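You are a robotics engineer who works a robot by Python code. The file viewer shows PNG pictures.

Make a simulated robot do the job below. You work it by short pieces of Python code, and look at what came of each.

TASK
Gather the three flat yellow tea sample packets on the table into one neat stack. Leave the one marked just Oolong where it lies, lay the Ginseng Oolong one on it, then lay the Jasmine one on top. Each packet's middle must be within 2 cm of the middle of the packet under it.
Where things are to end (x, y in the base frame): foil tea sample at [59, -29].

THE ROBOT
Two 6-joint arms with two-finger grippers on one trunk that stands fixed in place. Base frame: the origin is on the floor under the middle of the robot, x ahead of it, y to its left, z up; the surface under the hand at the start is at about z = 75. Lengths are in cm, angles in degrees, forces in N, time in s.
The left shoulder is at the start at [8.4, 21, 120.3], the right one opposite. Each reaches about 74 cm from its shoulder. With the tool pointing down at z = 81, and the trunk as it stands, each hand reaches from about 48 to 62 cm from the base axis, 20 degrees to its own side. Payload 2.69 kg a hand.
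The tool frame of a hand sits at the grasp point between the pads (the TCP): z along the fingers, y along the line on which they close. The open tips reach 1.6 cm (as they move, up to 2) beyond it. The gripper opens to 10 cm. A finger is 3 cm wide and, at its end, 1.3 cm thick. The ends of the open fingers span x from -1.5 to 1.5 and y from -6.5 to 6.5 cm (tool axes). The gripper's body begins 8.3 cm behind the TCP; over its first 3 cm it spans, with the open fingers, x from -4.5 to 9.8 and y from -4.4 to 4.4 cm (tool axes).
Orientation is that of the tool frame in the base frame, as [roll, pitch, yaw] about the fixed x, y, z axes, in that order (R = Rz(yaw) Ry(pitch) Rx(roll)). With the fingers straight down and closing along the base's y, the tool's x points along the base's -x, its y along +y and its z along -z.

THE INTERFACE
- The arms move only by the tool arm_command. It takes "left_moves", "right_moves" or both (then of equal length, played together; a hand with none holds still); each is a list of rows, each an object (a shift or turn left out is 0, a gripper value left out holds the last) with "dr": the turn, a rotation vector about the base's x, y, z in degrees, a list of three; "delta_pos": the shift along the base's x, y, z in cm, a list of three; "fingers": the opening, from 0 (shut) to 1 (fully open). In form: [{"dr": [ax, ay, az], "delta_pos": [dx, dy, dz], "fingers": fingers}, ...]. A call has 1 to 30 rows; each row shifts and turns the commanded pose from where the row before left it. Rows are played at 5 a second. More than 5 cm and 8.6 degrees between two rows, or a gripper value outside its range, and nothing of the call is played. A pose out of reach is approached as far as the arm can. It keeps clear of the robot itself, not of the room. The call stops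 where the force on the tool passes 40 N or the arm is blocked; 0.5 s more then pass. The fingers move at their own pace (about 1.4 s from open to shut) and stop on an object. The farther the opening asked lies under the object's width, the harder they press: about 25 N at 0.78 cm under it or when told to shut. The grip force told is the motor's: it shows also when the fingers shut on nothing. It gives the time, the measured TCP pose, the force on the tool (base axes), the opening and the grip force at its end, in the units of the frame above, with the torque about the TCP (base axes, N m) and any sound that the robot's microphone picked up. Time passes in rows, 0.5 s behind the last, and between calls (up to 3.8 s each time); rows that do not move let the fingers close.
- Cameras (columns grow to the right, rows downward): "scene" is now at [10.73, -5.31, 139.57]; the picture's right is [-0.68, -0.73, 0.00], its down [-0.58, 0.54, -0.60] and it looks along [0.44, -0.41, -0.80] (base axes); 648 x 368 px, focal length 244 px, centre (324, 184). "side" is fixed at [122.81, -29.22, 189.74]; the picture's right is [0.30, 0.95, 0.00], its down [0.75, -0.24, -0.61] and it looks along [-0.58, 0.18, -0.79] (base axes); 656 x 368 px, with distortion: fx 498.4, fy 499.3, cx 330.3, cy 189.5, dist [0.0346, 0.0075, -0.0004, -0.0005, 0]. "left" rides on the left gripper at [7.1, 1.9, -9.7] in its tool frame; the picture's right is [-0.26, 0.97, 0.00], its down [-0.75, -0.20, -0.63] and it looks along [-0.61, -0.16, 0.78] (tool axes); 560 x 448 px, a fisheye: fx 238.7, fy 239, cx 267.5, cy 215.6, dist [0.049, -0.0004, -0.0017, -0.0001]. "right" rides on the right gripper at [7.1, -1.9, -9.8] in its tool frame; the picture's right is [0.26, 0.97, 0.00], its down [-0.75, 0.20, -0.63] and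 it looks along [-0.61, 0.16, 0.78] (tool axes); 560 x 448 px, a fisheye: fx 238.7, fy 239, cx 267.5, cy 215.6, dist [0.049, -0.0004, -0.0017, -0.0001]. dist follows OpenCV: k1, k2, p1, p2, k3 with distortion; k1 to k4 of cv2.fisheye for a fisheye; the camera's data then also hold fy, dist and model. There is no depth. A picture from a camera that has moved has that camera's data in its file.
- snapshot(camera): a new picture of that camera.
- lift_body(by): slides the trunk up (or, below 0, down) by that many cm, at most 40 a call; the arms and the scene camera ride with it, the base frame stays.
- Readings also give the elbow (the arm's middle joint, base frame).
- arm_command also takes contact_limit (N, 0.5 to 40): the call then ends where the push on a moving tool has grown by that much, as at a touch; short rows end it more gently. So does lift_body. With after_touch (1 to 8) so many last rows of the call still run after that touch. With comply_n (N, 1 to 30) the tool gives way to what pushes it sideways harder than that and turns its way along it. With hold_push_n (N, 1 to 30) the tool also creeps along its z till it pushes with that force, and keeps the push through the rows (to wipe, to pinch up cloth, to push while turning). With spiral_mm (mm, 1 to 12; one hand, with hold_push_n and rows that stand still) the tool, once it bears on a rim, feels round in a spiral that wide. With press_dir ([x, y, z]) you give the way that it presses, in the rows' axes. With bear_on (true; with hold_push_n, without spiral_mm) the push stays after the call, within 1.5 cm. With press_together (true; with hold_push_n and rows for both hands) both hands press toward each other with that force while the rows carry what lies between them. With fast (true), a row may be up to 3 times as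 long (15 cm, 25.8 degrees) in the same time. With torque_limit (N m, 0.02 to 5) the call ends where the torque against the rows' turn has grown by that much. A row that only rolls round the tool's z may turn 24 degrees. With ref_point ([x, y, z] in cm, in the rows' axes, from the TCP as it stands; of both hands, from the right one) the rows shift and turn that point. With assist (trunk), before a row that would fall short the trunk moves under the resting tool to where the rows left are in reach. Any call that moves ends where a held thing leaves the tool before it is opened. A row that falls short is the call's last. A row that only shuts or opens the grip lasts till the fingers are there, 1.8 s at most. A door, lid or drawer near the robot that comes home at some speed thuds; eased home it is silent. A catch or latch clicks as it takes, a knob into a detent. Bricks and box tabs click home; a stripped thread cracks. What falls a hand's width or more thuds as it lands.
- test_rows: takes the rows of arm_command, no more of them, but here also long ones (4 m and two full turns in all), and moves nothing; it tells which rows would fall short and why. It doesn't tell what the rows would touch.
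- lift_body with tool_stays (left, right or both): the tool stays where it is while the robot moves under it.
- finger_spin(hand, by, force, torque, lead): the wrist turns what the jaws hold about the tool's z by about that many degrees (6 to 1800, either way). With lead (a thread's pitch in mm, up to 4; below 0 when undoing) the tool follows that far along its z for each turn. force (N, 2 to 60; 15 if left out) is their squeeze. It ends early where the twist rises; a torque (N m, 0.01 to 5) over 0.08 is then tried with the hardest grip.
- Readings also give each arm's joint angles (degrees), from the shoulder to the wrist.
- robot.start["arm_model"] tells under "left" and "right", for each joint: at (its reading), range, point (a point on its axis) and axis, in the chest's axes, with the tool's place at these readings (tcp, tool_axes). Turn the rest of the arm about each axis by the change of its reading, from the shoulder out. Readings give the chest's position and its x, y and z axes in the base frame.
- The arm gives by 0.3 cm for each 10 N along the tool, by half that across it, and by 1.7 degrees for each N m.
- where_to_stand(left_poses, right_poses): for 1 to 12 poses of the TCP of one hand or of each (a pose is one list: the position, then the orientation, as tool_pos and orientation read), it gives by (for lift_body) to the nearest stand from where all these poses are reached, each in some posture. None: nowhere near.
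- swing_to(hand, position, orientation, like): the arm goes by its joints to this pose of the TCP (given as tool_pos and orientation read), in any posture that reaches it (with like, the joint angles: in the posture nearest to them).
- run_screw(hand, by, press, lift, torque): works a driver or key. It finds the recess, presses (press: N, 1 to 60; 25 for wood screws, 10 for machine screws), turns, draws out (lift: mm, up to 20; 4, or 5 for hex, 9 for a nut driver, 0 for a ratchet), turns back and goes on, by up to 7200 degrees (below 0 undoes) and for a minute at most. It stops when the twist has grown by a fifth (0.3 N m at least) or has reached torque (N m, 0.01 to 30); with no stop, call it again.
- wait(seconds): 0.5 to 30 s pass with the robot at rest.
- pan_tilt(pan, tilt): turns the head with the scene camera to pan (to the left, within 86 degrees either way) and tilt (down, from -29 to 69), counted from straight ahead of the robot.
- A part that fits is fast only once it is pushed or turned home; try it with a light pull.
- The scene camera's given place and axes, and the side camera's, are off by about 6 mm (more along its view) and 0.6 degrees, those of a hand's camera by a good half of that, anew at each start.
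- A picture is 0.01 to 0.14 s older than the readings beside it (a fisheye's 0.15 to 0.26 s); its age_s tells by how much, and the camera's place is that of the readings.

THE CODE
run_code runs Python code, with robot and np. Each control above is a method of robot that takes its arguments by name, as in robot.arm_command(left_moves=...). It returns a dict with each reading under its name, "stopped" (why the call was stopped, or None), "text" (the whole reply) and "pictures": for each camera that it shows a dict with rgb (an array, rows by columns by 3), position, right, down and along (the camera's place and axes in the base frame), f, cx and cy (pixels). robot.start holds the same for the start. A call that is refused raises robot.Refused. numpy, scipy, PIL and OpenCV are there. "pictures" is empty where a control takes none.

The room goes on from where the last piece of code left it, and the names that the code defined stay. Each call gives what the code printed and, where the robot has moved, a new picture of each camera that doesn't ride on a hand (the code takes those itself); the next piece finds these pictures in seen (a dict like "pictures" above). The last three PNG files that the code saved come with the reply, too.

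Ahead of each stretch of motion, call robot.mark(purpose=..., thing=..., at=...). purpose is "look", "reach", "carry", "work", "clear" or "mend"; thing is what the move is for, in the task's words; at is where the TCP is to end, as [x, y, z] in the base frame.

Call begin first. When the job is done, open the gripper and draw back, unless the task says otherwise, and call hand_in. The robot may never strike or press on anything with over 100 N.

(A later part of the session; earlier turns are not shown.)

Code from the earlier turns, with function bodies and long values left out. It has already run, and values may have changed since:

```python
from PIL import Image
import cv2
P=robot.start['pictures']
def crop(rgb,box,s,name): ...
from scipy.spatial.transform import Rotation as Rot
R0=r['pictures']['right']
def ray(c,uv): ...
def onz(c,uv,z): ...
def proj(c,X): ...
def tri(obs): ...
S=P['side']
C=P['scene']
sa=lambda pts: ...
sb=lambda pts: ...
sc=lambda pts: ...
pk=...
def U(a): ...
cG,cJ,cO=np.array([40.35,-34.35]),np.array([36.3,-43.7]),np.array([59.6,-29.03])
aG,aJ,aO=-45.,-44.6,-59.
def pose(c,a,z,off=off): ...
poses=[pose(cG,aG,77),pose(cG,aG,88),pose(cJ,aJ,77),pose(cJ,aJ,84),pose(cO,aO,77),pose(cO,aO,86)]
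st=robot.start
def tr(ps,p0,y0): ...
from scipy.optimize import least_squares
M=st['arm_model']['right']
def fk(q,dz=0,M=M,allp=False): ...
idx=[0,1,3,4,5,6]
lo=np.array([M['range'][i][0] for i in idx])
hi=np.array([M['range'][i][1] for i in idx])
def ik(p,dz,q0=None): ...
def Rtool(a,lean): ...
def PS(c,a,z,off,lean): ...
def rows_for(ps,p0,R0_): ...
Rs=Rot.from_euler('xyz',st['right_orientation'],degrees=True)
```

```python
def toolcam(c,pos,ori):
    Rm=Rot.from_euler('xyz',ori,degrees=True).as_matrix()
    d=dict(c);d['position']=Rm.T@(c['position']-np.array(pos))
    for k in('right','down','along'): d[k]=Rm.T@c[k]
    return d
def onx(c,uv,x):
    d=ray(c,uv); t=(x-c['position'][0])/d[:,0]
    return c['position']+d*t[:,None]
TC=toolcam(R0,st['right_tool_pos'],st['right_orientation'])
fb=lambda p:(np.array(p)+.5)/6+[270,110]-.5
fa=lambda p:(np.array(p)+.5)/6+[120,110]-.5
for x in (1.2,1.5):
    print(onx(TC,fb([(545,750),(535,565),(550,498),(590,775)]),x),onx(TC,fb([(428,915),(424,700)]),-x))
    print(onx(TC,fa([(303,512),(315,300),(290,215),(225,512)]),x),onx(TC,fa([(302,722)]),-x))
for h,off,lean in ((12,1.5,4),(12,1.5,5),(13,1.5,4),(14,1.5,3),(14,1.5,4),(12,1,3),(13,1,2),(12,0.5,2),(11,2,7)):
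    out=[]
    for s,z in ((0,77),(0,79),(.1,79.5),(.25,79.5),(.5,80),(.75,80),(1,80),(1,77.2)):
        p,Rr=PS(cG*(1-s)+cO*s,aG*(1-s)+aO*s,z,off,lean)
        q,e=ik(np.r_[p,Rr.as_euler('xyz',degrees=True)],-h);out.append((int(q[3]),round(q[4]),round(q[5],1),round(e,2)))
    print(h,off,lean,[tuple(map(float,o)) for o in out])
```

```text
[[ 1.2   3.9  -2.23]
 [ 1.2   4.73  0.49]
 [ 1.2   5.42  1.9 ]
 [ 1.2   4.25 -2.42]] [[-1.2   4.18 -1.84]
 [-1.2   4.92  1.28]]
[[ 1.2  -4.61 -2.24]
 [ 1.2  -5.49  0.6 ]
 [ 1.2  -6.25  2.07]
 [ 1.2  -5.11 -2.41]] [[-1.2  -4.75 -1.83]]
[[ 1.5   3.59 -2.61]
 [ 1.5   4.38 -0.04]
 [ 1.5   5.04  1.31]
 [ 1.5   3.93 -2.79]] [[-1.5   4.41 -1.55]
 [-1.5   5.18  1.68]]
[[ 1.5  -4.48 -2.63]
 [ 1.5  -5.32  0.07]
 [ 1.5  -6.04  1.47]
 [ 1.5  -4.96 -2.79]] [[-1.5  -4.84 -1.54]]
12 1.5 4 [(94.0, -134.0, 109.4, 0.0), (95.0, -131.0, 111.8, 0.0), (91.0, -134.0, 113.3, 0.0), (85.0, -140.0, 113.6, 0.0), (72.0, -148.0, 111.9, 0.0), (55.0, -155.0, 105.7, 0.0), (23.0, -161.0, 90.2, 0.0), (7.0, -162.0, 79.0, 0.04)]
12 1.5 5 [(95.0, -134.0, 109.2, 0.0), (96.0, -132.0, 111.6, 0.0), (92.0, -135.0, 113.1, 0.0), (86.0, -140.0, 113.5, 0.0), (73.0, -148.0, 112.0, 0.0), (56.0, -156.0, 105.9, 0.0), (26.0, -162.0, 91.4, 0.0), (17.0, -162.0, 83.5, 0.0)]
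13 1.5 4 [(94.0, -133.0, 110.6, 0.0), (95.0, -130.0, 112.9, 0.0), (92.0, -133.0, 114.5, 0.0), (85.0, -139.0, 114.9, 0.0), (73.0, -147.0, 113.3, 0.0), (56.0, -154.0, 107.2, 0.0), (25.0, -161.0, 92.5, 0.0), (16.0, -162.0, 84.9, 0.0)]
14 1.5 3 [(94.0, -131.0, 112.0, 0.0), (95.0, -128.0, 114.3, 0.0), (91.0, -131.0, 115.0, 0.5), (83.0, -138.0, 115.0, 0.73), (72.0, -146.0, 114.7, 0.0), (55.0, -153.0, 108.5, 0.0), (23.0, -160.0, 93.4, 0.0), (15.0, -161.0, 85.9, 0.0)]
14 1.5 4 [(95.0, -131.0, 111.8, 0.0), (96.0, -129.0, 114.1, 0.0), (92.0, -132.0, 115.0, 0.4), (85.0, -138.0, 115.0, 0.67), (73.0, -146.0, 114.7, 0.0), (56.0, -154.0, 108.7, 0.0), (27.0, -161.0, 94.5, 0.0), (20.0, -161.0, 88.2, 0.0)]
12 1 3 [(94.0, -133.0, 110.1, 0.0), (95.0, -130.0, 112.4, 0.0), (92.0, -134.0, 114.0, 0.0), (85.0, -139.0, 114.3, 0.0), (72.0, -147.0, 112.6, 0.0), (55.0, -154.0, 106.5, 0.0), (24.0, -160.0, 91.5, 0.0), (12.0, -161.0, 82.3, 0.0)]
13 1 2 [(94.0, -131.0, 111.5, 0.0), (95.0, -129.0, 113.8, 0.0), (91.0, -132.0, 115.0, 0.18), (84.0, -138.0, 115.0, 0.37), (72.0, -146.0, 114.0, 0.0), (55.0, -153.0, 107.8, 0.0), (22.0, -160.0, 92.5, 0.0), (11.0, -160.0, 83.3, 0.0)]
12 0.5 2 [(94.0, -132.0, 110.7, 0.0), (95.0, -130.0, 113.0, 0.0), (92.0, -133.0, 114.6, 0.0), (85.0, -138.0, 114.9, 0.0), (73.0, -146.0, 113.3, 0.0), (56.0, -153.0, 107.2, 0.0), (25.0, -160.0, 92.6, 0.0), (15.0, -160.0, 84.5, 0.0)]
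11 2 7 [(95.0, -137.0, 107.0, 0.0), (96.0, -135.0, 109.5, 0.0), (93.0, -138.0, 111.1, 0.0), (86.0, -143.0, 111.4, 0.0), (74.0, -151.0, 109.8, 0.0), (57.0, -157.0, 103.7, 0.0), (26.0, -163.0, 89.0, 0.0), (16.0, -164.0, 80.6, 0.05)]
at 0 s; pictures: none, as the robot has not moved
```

```python
H,OFF,LEAN=13,1.3,3.5
def segd(p,a,b):
    t=np.clip((p-a)@(b-a)/((b-a)@(b-a)),0,1);return np.linalg.norm(a+t*(b-a)-p)
for c,a in ((cG,aG),((cG*3+cO)/4,-48),((cG+cO)/2,-52),(cO,aO),(cJ,aJ)):
    p,Rr=PS(c,a,77,OFF,LEAN);q,e=ik(np.r_[p,Rr.as_euler('xyz',degrees=True)],-H);pts=fk(q,-H,allp=True)[2]
    print(np.round(q),round(e,2),pts[3],[[round(float(segd(np.array(b),pts[i],pts[i+1])),1) for i in range(1,6)] for b in ([29,-28.2,89],[33.4,-23.5,89.3])])
print('cup',onz(S,[(95,320)],75),'table',onz(S,[(188,146),(414,238)],75),onz(C,[(142,263),(222,95)],75))
print('black arm',onz(S,[(160,175),(130,153),(60,120)],68),onz(S,[(160,175),(130,153),(60,120)],80))
from scipy.interpolate import PchipInterpolator
from scipy.spatial.transform import Slerp
def path(way,n,Ra,Rb,f0=None,f1=None,rs=(0,1)):
    way=np.array(way,float);d=np.r_[0,np.cumsum(np.linalg.norm(np.diff(way,axis=0),axis=1))]
    t=np.arange(1,n+1)/n;s=(1-np.cos(np.pi*t))/2
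    pts=PchipInterpolator(d/d[-1],way)(s)
    Rr=Slerp([0,1],Rot.concatenate([Ra,Rb]))(np.clip((s-rs[0])/(rs[1]-rs[0]),0,1))
    rows=rows_for([(pts[i],Rr[i]) for i in range(n)],way[0],Ra)
    if f1 is not None:
        for i,r_ in enumerate(rows): r_['fingers']=float(f1 if f0 is None else f0+(f1-f0)*s[i])
    return rows
p0=np.array(st['right_tool_pos']);pH,RG=PS(cG,aG,93.2,2.2,LEAN)
mid=(p0+pH)/2;mid[2]=94.2
rows=path([p0,mid,pH],10,Rs,RG,f1=0.8)
print(robot.test_rows(right_moves=rows)['text']);print(max(np.linalg.norm(x['dr']) for x in rows),pH)
```

```text
[  21.   48.    0.   95. -132.  111. -126.] 0.0 [ 18.92 -41.93  90.18] [[22.6, 16.4, 14.8, 12.5, 13.6], [26.5, 22.6, 20.4, 15.0, 13.5]]
[  30.   42.    0.   84. -141.  112. -128.] 0.0 [ 23.18 -38.9   90.03] [[21.3, 11.9, 11.5, 12.0, 17.5], [25.0, 18.2, 16.8, 14.8, 15.7]]
[  38.   36.    0.   71. -149.  109. -129.] 0.0 [ 27.19 -35.92  91.21] [[20.5, 8.1, 8.2, 11.4, 21.8], [23.9, 14.0, 13.6, 14.1, 19.0]]
[  67.   28.    0.   16. -161.   85. -133.] 0.0 [ 35.81 -28.68 101.51] [[21.0, 13.6, 14.3, 17.1, 31.0], [23.2, 13.4, 13.5, 15.3, 27.2]]
[   9.   66.    0.   88. -117.   95. -135.] 0.0 [ 12.89 -47.3   95.65] [[25.3, 23.5, 24.0, 19.0, 17.7], [29.4, 28.8, 29.8, 22.0, 20.9]]
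cup [[ 58.94 -68.45  75.  ]] table [[  8.49 -39.95  75.  ]
 [ 60.52  13.91  75.  ]] [[ 60.31  14.79  75.  ]
 [116.08 -39.39  75.  ]]
black arm [[ 11.36 -50.6   68.  ]
 [ -0.89 -58.9   68.  ]
 [-23.28 -80.4   68.  ]] [[ 22.35 -48.49  80.  ]
 [ 11.31 -55.97  80.  ]
 [ -8.88 -75.35  80.  ]]
every row is in reach
6.957390061854679 [ 41.91 -35.91  93.2 ]
at 0 s; pictures: scene, side
```

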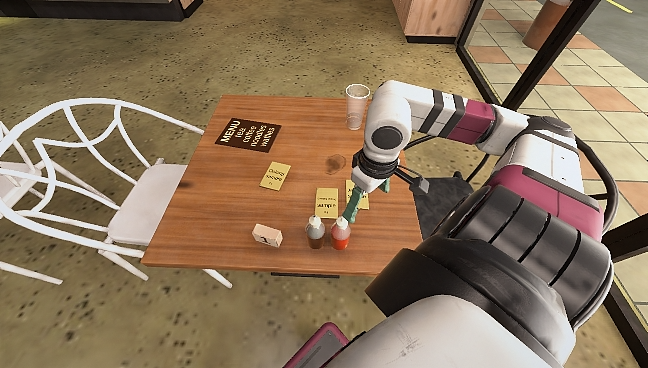

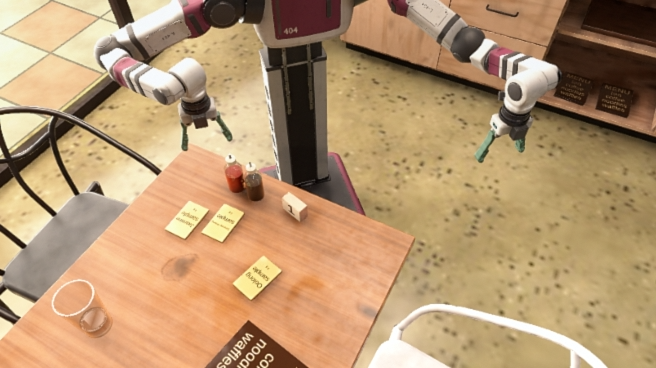

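```python
BT=[np.array([29,-28.2,89]),np.array([33.4,-23.5,89.3])]
def clr(p,Rr,h):
    q,e=ik(np.r_[p,Rr.as_euler('xyz',degrees=True)],-h);pts=fk(q,-h,allp=True)[2]
    return min(segd(b,pts[i],pts[i+1]) for i in range(1,6) for b in BT),q,e,pts[3]
for z in (80,83):
  print('z',z,'x=',[38,42,45,48,51,54,57,60])
  for y in (-30,-33,-36,-39,-42,-45):
    o=''
    for x in (38,42,45,48,51,54,57,60):
        d,q,e,el=clr(np.array([x,y,z]),Rtool(-45-14*max(0,(x-42)/18),LEAN),H)
        o+=' %4.1f/%3d%s'%(d,q[5],'!' if e>.05 else ' ')
    print(y,o)
crop(S['rgb'],(400,0,580,130),6,'a.png')
crop(S['rgb'],(80,0,260,130),6,'b.png')
```

```text
z 80 x= [38, 42, 45, 48, 51, 54, 57, 60]
-30   9.6/114! 11.0/114! 10.2/114!  8.3/114!  7.0/114!  6.9/111   8.5/105  12.5/ 94 
-33  11.0/114! 12.8/114! 12.3/114! 10.4/114!  8.9/113   8.5/109   9.7/102  14.0/ 90 
-36  12.5/111  14.7/113  14.2/113  12.2/112  10.6/110  10.0/106  11.0/ 99  16.5/ 82!
-39  14.4/106  16.8/109  15.8/110  13.7/109  12.1/107  11.4/103  12.5/ 96  16.6/ 82!
-42  16.7/101  18.9/105  17.1/107  15.0/106  13.3/104  12.7/100  14.6/ 89  16.9/ 82!
-45  19.1/ 98  20.4/102  18.1/104  16.0/103  14.4/101  14.1/ 95  17.1/ 81! 17.1/ 82!
z 83 x= [38, 42, 45, 48, 51, 54, 57, 60]
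-30  11.1/114! 13.2/114! 11.2/114!  8.6/114!  7.9/114!  8.2/114!  9.8/109  13.3/ 99 
-33  12.6/114! 14.9/114! 13.5/114! 10.9/114!  9.7/114!  9.6/113  10.9/107  14.5/ 96 
-36  14.2/114  16.6/114! 15.1/114! 12.8/114! 11.5/114  11.0/110  12.1/104  17.2/ 88 
-39  15.9/108  18.3/112  16.3/113  14.4/113  12.9/111  12.4/107  13.5/100  17.9/ 85!
-42  18.0/104  20.0/109  17.7/110  15.7/110  14.2/108  13.7/104  15.3/ 95  18.1/ 85!
-45  20.3/100  21.0/106  18.7/107  16.7/107  15.3/105  15.0/100  18.3/ 85! 18.3/ 85!
at 0 s; pictures: a.png, b.png
```

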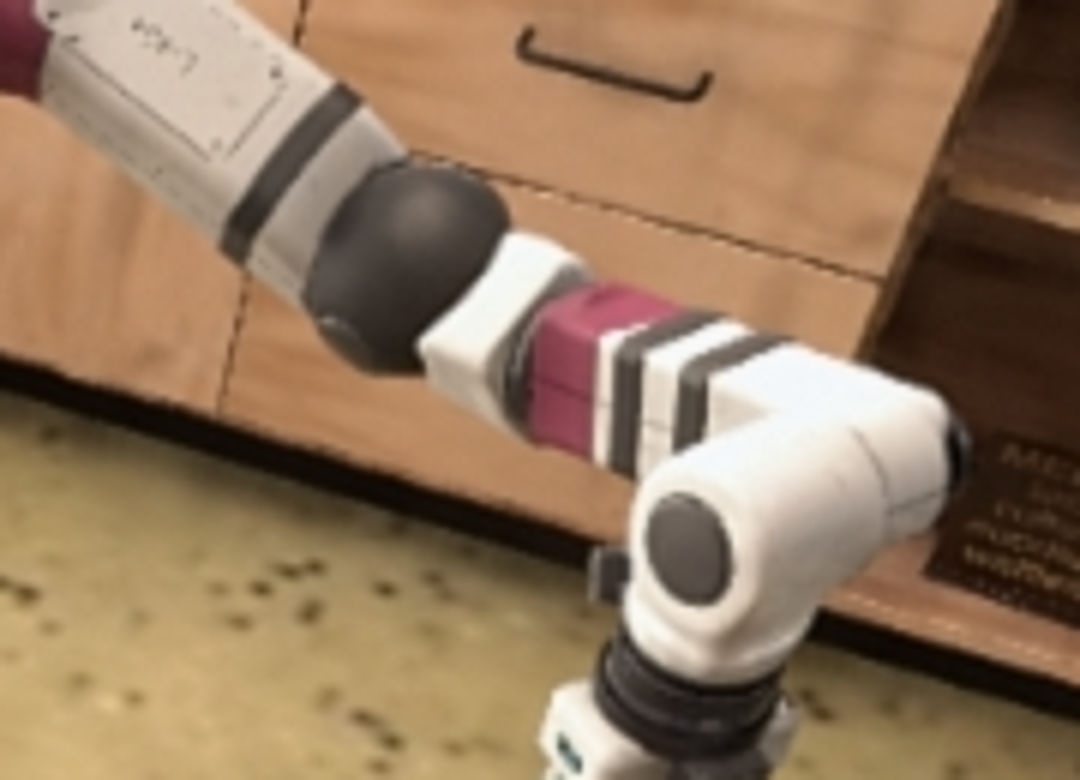

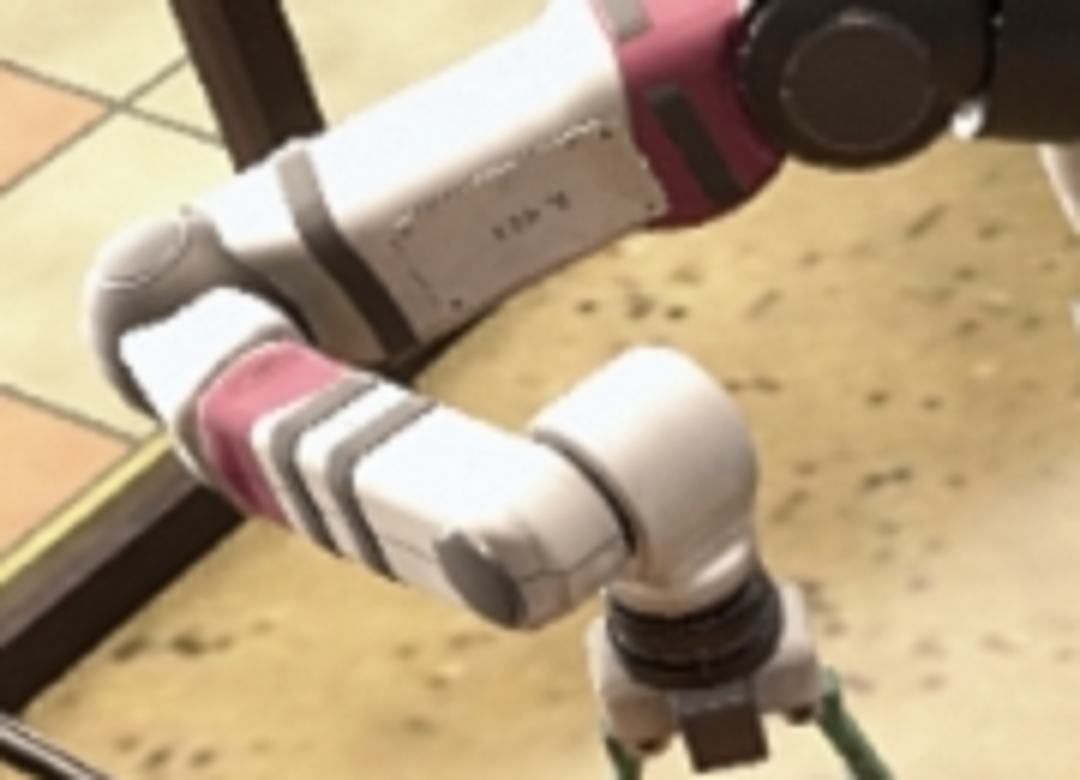

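```python
pG,_=PS(cG,aG,77,OFF,LEAN)
robot.mark(purpose='reach',thing='Ginseng Oolong tea sample packet',at=[float(x) for x in pG])
r=robot.arm_command(right_moves=rows);print(r['text'])
def hand(name='c.png'):
    s=robot.snapshot(camera='right')['pictures']['right']
    Image.fromarray(s['rgb']).resize((1120,896),Image.BICUBIC).save(name);return s
R1=hand();r1=r
def rect(c,a,z,L=10.9,W=6.7):
    u,v=U(a),U(a+90)
    return np.array([np.r_[c+u*L/2*i+v*W/2*j,z] for i,j in((1,1),(1,-1),(-1,-1),(-1,1))])
def overlay(cam,rects,box,s,name):
    im=np.array(Image.fromarray(cam['rgb']).crop(box).resize(((box[2]-box[0])*s,(box[3]-box[1])*s),Image.BICUBIC))
    for X in rects:
        E=np.concatenate([np.linspace(X[i],X[(i+1)%4],12) for i in range(4)])
        for uv in (proj(cam,E)+.5-box[:2])*s-.5: cv2.circle(im,(int(round(uv[0])),int(round(uv[1]))),2,(0,0,255),-1)
    Image.fromarray(im).save(name)
overlay(R1,[rect(cG,aG,75.45),rect(cJ,aJ,75.45),rect(cO,aO,75.45)],(100,40,420,300),3,'a.png')
```

```text
time_s: 2.5
left_tool_pos: [53.2, 38.15, 94.45]
left_orientation: [180.0, 0.0, 180.0]
left_ft_force: [0.4, -0.4, -0.1]
left_wrist_torque: [-0.02, 0.0, -0.01]
left_grip_width: 10.0
left_grasp_force: 0.1
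left_joint angles: [49.1, 43.6, 0.0, 51.9, -145.3, 107.7, 168.3]
left_elbow: [29.83, 37.72, 109.7]
right_tool_pos: [41.89, -35.98, 93.23]
right_orientation: [-179.9, 3.3, 135.4]
right_ft_force: [0.1, 0.5, 0.1]
right_wrist_torque: [0.01, -0.01, -0.03]
right_grip_width: 8.01
right_grasp_force: 0.0
right_joint angles: [24.6, 51.9, 0.0, 93.8, -128.1, 113.9, -125.5]
right_elbow: [20.42, -42.66, 105.24]
right joints allow a turn about the tool's z of: [290.0, -40.0]
trunk travel left (down, up): [-75.5, 18.5]
chest position: [-0.02, 0.0, 119.71]
chest axes: [[1.0, 0.0, -0.0002], [0.0, 1.0, 0.0], [0.0002, 0.0, 1.0]]
head pan, tilt: [-42.9, 52.8]
at 2 s; pictures: scene, side, c.png, a.png
```

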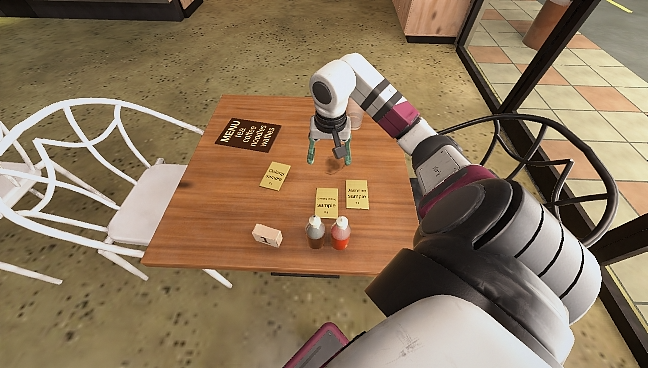

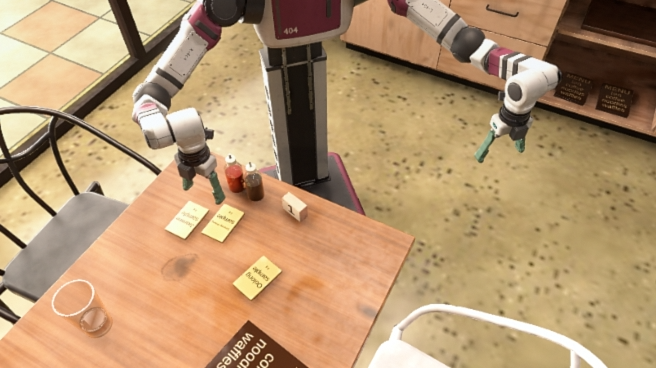

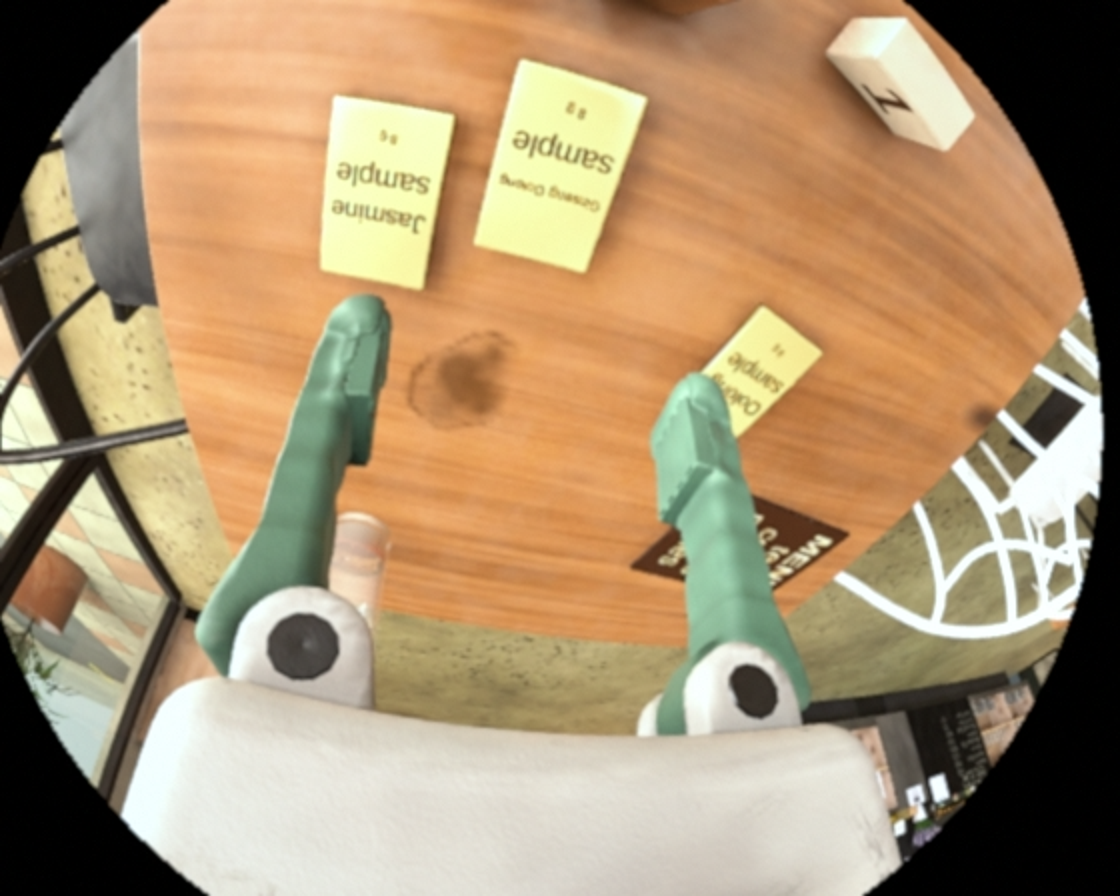

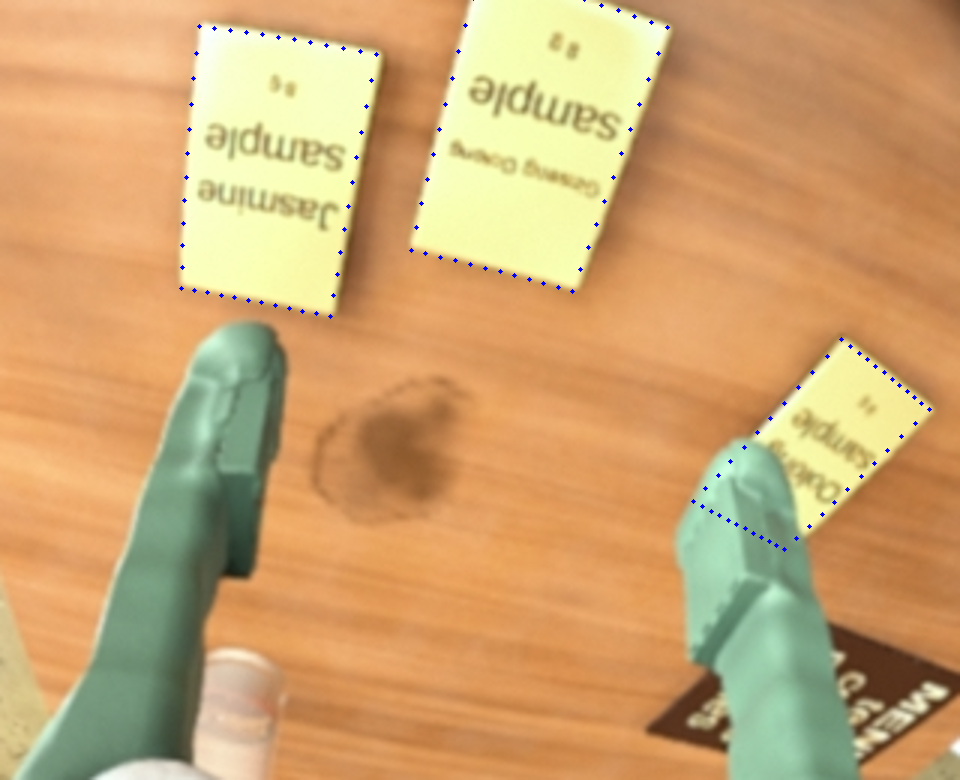

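```python
r=robot.lift_body(by=-13);print(r['text']);r2=r
R2=hand()
overlay(R2,[rect(cG,aG,75.45),rect(cJ,aJ,75.45),rect(cO,aO,75.45)],(60,20,460,340),3,'a.png')
```

```text
time_s: 4.6
left_tool_pos: [53.05, 38.34, 81.53]
left_orientation: [180.0, 0.1, 180.0]
left_ft_force: [-0.5, -0.4, 0.5]
left_wrist_torque: [-0.01, -0.01, -0.02]
left_grip_width: 10.0
left_grasp_force: 0.0
left_joint angles: [49.1, 43.7, 0.0, 52.2, -145.2, 107.9, 168.4]
left_elbow: [29.77, 37.8, 96.89]
right_tool_pos: [41.95, -36.01, 80.35]
right_orientation: [-179.9, 3.4, 135.2]
right_ft_force: [0.1, 0.3, -0.1]
right_wrist_torque: [0.04, 0.0, 0.01]
right_grip_width: 8.01
right_grasp_force: 0.0
right_joint angles: [24.6, 52.0, 0.0, 94.0, -128.0, 113.9, -125.1]
right_elbow: [20.27, -42.83, 92.12]
trunk travel left (down, up): [-62.5, 31.5]
chest position: [0.03, 0.0, 106.52]
chest axes: [[1.0, 0.0, 0.0002], [0.0, 1.0, 0.0], [-0.0002, 0.0, 1.0]]
head pan, tilt: [-42.9, 52.8]
at 5 s; pictures: scene, side, c.png, a.png
```

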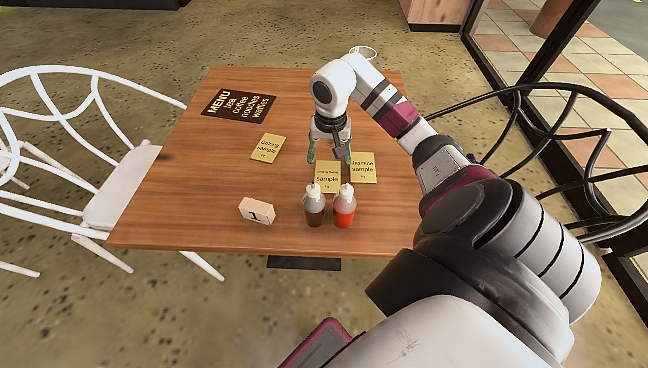

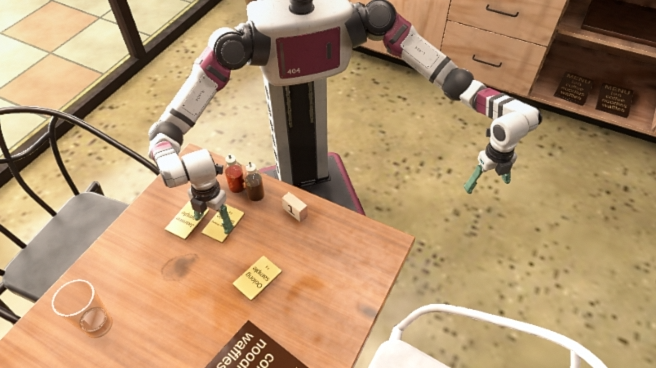

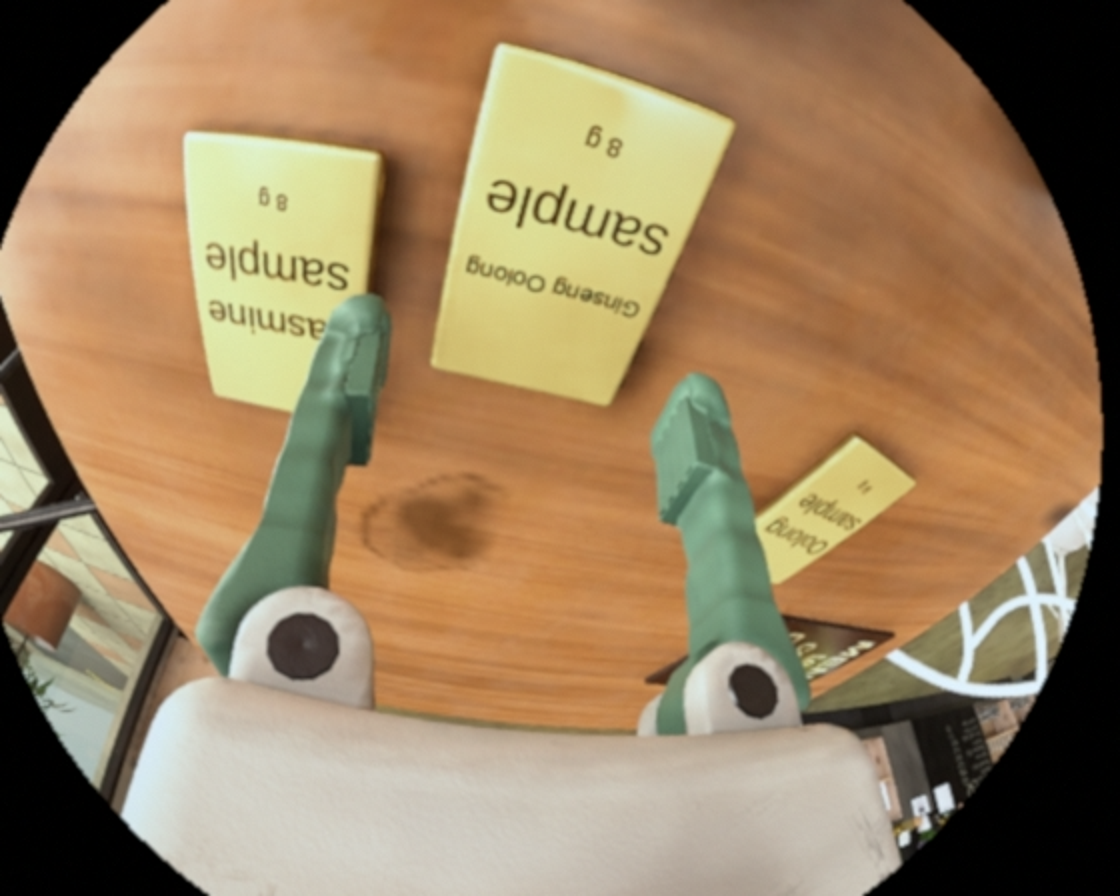

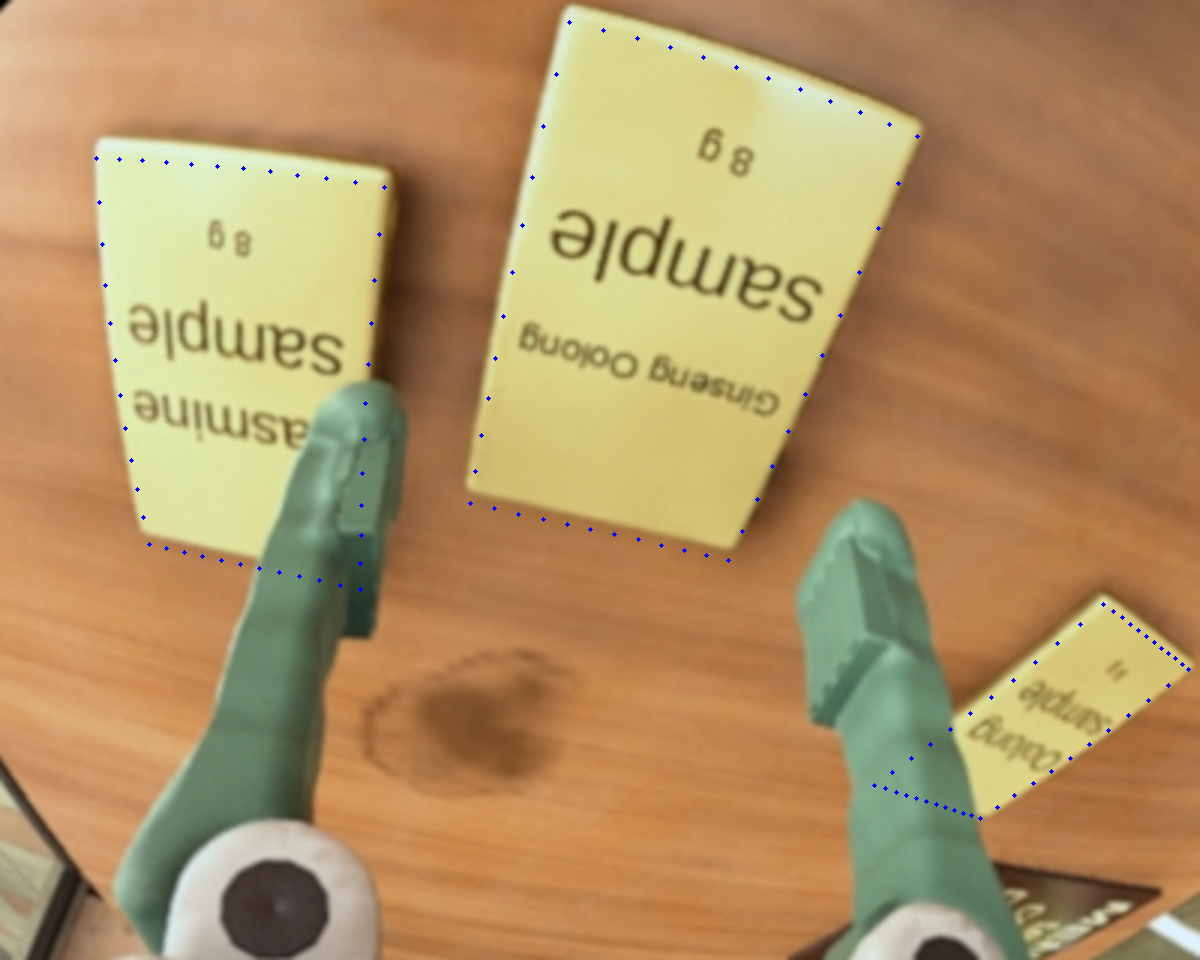

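```python
TC2=toolcam(R2,r2['right_tool_pos'],r2['right_orientation'])
fo=lambda p:(np.array(p)+.5)/3+[60,20]-.5
print(onx(TC2,fo([(868,634),(378,535)]),1.1),onx(TC2,fo([(811,719),(372,636)]),-1.1))
for x in (2,2.5): print('pivots',onx(TC2,sc([(752,690),(302,645)]),x))
def fit(X):
    c=X.mean(0);u=(X[0]-X[3]+X[1]-X[2])/2;v=(X[0]-X[1]+X[3]-X[2])/2
    return c,round(float(np.degrees(np.arctan2(u[1],u[0]))),1),round(float(np.linalg.norm(u)),2),round(float(np.linalg.norm(v)),2)
g2=fo([(735,549),(466,488),(566,3),(924,124)]);g1=sc([(585,271),(474,243),(521,58),(648,97)])
for z in (75.4,75.6,75.8):
    print(z,fit(onz(R2,g2,z)),fit(onz(R1,g1,z)),fit(onz(R1,sc([(423,289),(320,268),(334,96),(455,114)]),z)))
for i in range(4): print(tri([(R2,g2[i]),(R1,g1[i]),(R0,pk['G'][2][i])]))
crop(R2['rgb'],(160,55,230,165),9,'a.png')
```

```text
[[ 1.1   3.39 -1.91]
 [ 1.1  -3.9  -1.94]] [[-1.1   3.47 -1.75]
 [-1.1  -3.98 -1.68]]
pivots [[ 2.    2.23 -7.62]
 [ 2.   -3.32 -7.6 ]]
pivots [[ 2.5   1.81 -7.82]
 [ 2.5  -3.2  -7.8 ]]
75.4 (array([ 40.08, -34.15,  75.4 ]), -45.0, 10.83, 6.91) (array([ 40.3 , -34.18,  75.4 ]), -45.1, 10.82, 6.87) (array([ 36.26, -43.54,  75.4 ]), -45.0, 10.84, 6.89)
75.6 (array([ 40.01, -34.12,  75.6 ]), -45.0, 10.68, 6.81) (array([ 40.26, -34.16,  75.6 ]), -45.1, 10.74, 6.82) (array([ 36.25, -43.45,  75.6 ]), -45.0, 10.76, 6.84)
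75.8 (array([ 39.94, -34.09,  75.8 ]), -45.0, 10.52, 6.71) (array([ 40.22, -34.14,  75.8 ]), -45.1, 10.66, 6.77) (array([ 36.25, -43.37,  75.8 ]), -45.0, 10.68, 6.79)
(array([ 46.64, -35.64,  75.19]), [0.07931070470814415, 0.04971023011703533, 0.1130566250847915])
(array([ 41.6 , -40.45,  75.44]), [0.1677715086567806, 0.07854057949080354, 0.09789673811607652])
(array([ 33.96, -32.8 ,  75.79]), [0.15378494907993212, 0.12136295280797595, 0.14069792827101557])
(array([ 38.83, -27.99,  75.3 ]), [0.160520737753586, 0.11929048440664126, 0.2110930712909888])
at 5 s; pictures: a.png
```

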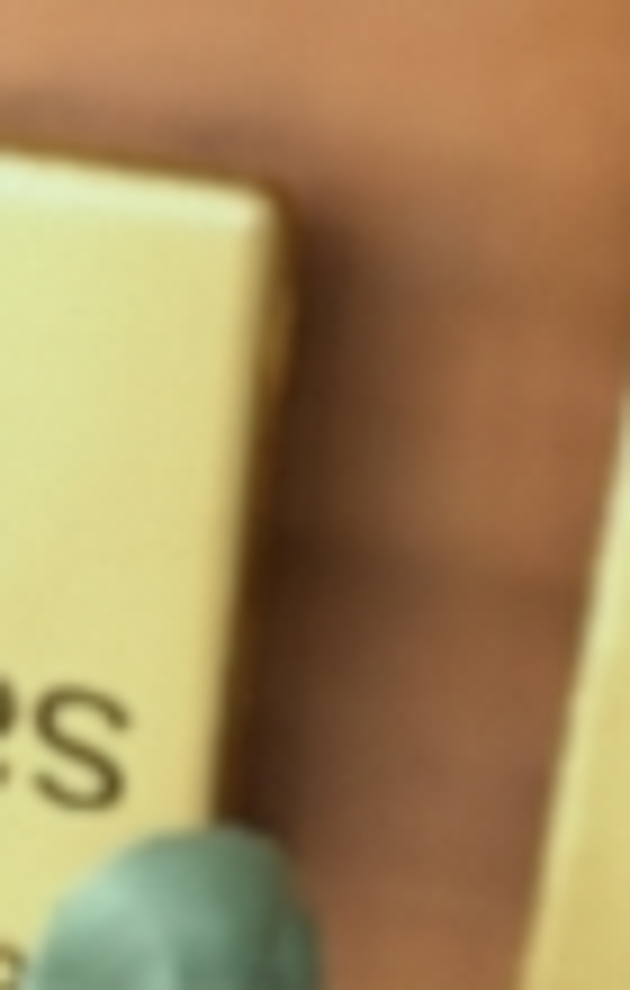

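```python
def brief(r):
    print({k:r[k] for k in r if k.startswith('right') or k in('stopped','time_s','chest position')})
    for l in r['text'].split('\n'):
        if not l.startswith(('left','right','chest','head','trunk','time')): print(l)
cG=np.array([40.28,-34.07])
tg,_=PS(cG,aG,77.6,OFF,LEAN);d=tg-np.array(r['right_tool_pos']);print(d)
rows=[{'delta_pos':[float(d[0]*a),float(d[1]*a),float(d[2]*b)]} for a,b in((.25,.14),(.25,.17),(.2,.17),(.2,.18),(.1,.18),(0,.16))]
rows+=[{'delta_pos':[0,0,-0.2]}]*2+[{'delta_pos':[0,0,-0.1]}]*10
r=robot.arm_command(right_moves=rows,contact_limit=3);brief(r)
R3=hand();r3=r
```

```text
[-0.75  1.02 -2.75]
{'stopped': "stopped in row 14 (right hand): the force on the tool changed by as much as was asked; the commanded pose now lies on the row's line, as far along as the tool got", 'time_s': 7.9, 'right_tool_pos': [41.13, -34.9, 76.87], 'right_orientation': [-179.9, 3.4, 135.2], 'right_ft_force': [0.1, -0.7, 0.6], 'right_wrist_torque': [-0.01, -0.01, -0.01], 'right_grip_width': 8.01, 'right_grasp_force': 0.0, 'right_joint angles': [20.5, 48.1, 0.0, 95.5, -132.1, 111.2, -125.3], 'right_elbow': [18.85, -42.05, 89.85], "right joints allow a turn about the tool's z of": [290.0, -40.0], 'chest position': [0.06, 0.01, 106.51]}
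stopped in row 14 (right hand): the force on the tool changed by as much as was asked; the commanded pose now lies on the row's line, as far along as the tool got
at 8 s; pictures: scene, side, c.png
```

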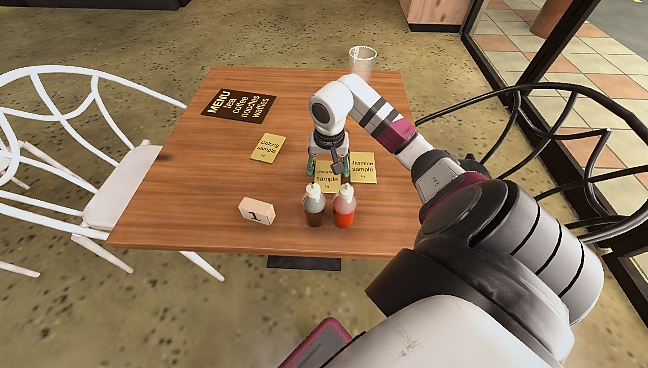

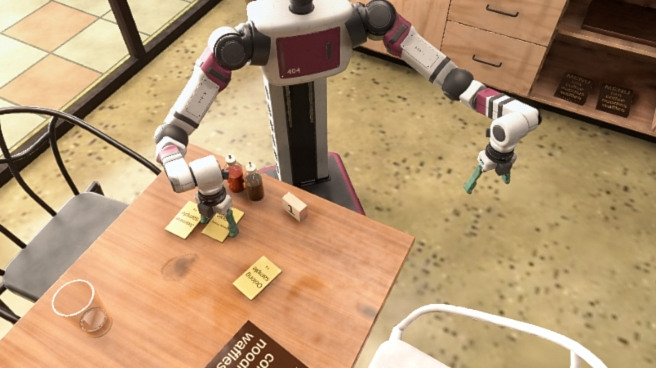

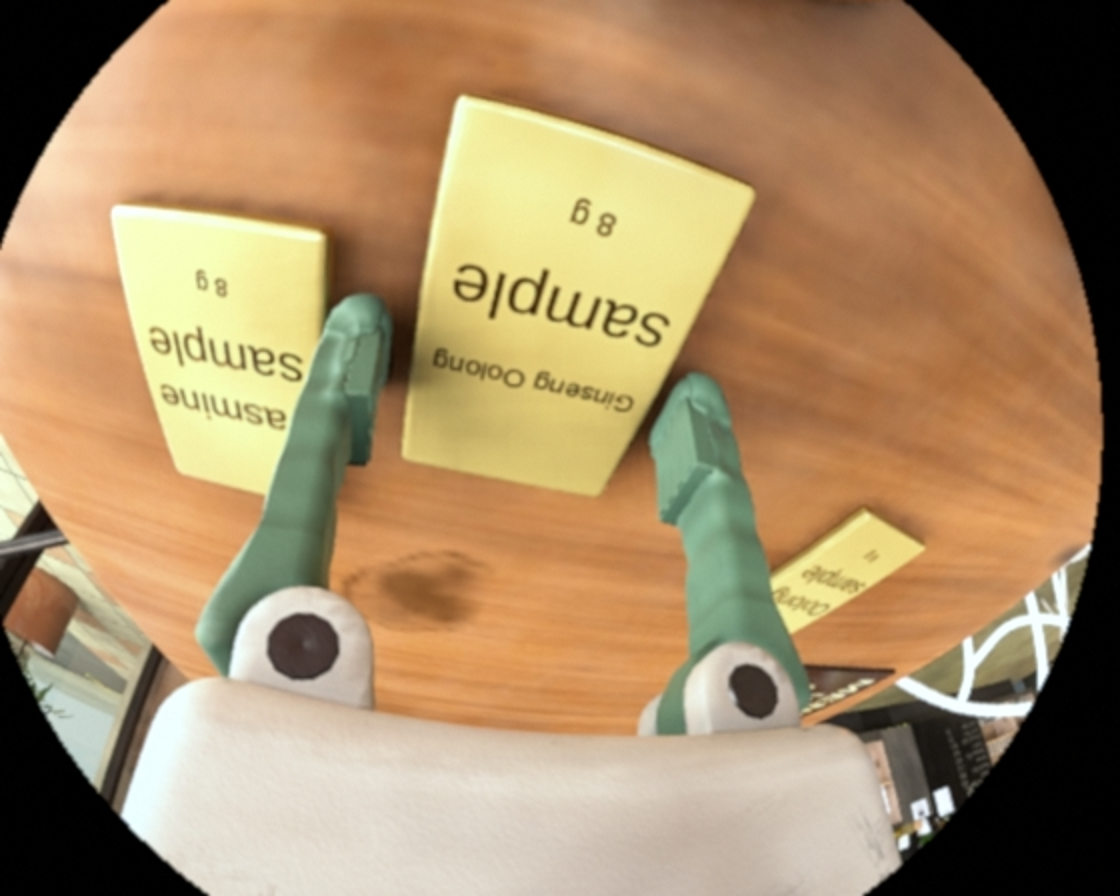

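```python
r=robot.arm_command(right_moves=[{'delta_pos':[0,0,0.05],'fingers':0.72},{'delta_pos':[0,0,0.05],'fingers':0.65},{'fingers':0.58}]);brief(r)
R4=hand();r4=r
```

```text
{'stopped': None, 'time_s': 9.6, 'right_tool_pos': [41.22, -35.1, 77.11], 'right_orientation': [-180.0, 3.3, 135.1], 'right_ft_force': [0.6, -0.2, 0.9], 'right_wrist_torque': [-0.03, 0.0, 0.03], 'right_grip_width': 6.83, 'right_grasp_force': 23.7, 'right_joint angles': [20.8, 48.3, 0.0, 95.4, -132.0, 111.5, -125.3], 'right_elbow': [19.05, -41.86, 90.07], "right joints allow a turn about the tool's z of": [290.0, -40.0], 'chest position': [0.06, 0.0, 106.52]}
at 10 s; pictures: scene, side, c.png
```

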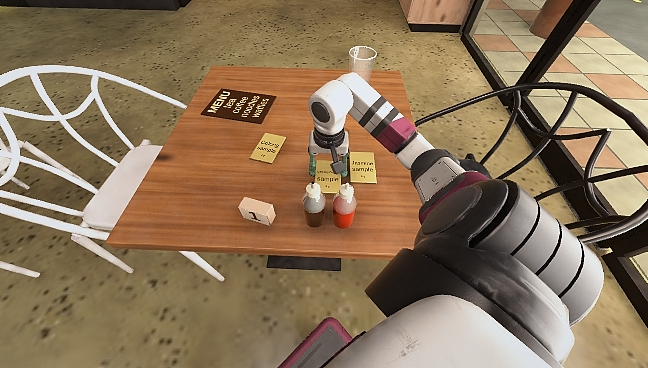

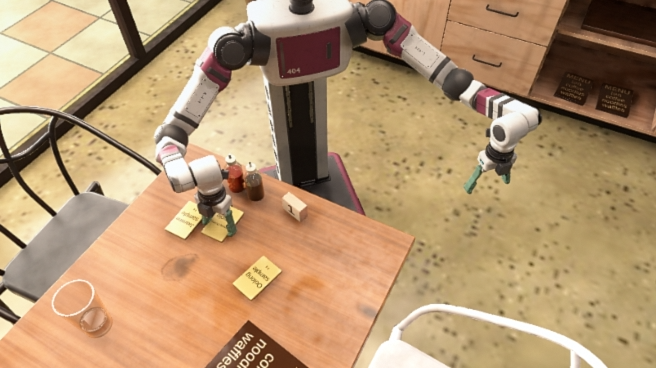

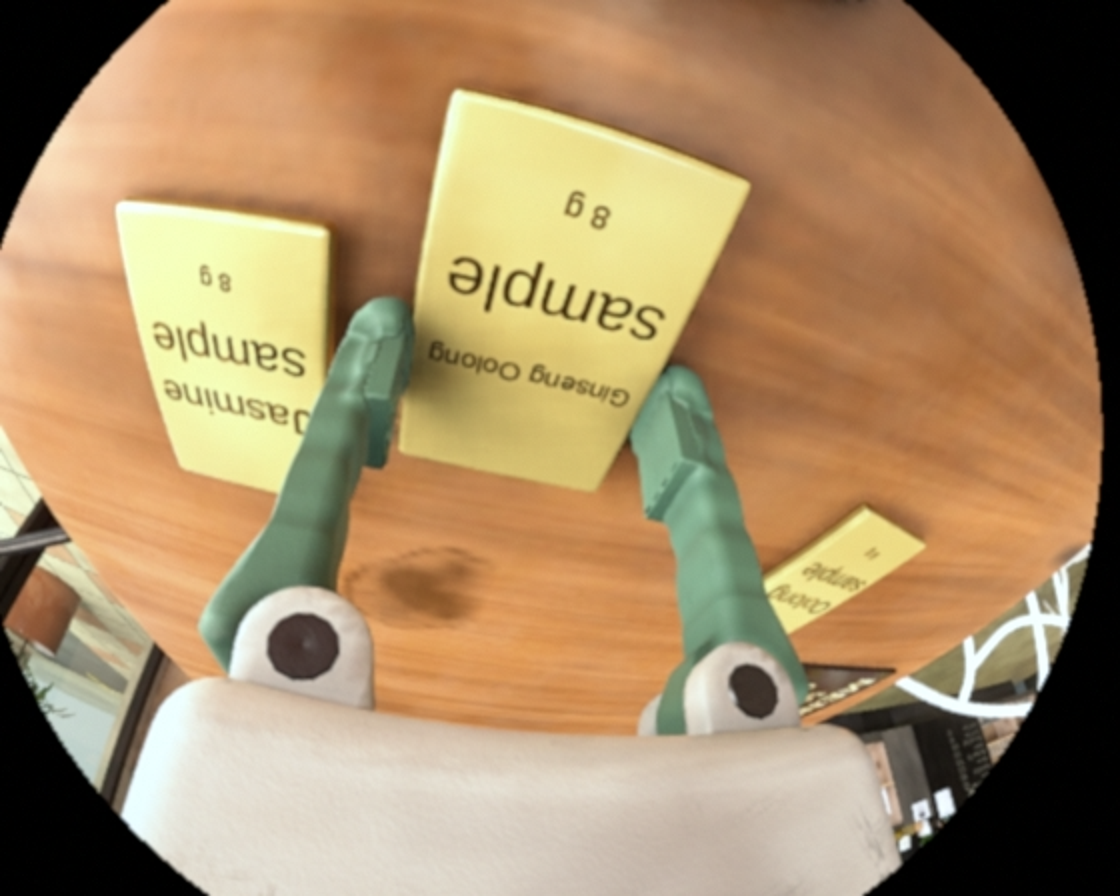

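```python
cO=np.array([59.45,-28.9])
pO,RO=PS(cO,aO,79.6,1.45,LEAN)
p0=np.array(r['right_tool_pos'])
way=[p0,p0+[.1,-.1,1.2],[42.2,-36.1,79.7],[46.5,-38.6,81.5],[53,-38.2,82.3],[57.8,-33.9,81.4],pO]
rows=path(way,20,RG,RO,rs=(.12,1))
def check(rows,p0,Ra):
    p=np.array(p0,float);Rr=Ra;o=[]
    for x in rows:
        p=p+x['delta_pos'];Rr=Rot.from_rotvec(x['dr'],degrees=True)*Rr
        d,q,e,el=clr(p,Rr,13.2);o.append((d,q[3],q[4],q[5],e))
    return np.array(o)
o=check(rows,p0,RG);print(o.T)
t=robot.test_rows(right_moves=rows)['text'];print(t)
if 'every row' in t and o[:,0].min()>11:
    robot.mark(purpose='carry',thing='Ginseng Oolong tea sample packet',at=[float(pO[0]),float(pO[1]),77.6])
    r=robot.arm_command(right_moves=rows);brief(r)
    R5=hand();r5=r
```

```text
[[  12.57   12.84   13.31   14.18   15.09   15.96   15.38   14.37   13.21
    12.26   11.74   11.33   11.03   11.03   11.32   11.69   12.09   12.45
    12.71   12.81]
 [  95.51   95.68   95.65   94.16   91.49   87.39   82.26   77.29   71.47
    64.71   57.93   52.34   47.67   43.3    39.     34.95   31.37   28.49
    26.59   25.92]
 [-131.63 -131.01 -130.14 -129.35 -129.28 -130.02 -131.85 -134.81 -138.6
  -142.62 -146.22 -149.49 -152.45 -154.87 -156.72 -158.18 -159.27 -160.03
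  -160.47 -160.62]
 [ 111.68  112.22  112.91  113.26  113.32  113.09  112.79  112.74  112.29
   111.    109.    107.    105.06  102.99  100.75   98.42   96.26   94.49
    93.32   92.91]
 [   0.      0.      0.      0.      0.      0.      0.      0.      0.
     0.      0.      0.      0.      0.      0.      0.      0.      0.
     0.      0.  ]]
every row is in reach
{'stopped': None, 'time_s': 14.0, 'right_tool_pos': [59.98, -30.09, 79.51], 'right_orientation': [-179.8, 3.8, 121.4], 'right_ft_force': [0.1, 0.4, -0.8], 'right_wrist_torque': [-0.01, -0.03, 0.05], 'right_grip_width': 6.83, 'right_grasp_force': 23.3, 'right_joint angles': [64.2, 29.5, 0.0, 28.7, -160.6, 94.0, -131.0], 'right_elbow': [35.24, -29.7, 100.04], "right joints allow a turn about the tool's z of": [300.0, -40.0], 'chest position': [0.08, 0.01, 106.52]}
at 14 s; pictures: scene, side, c.png
```

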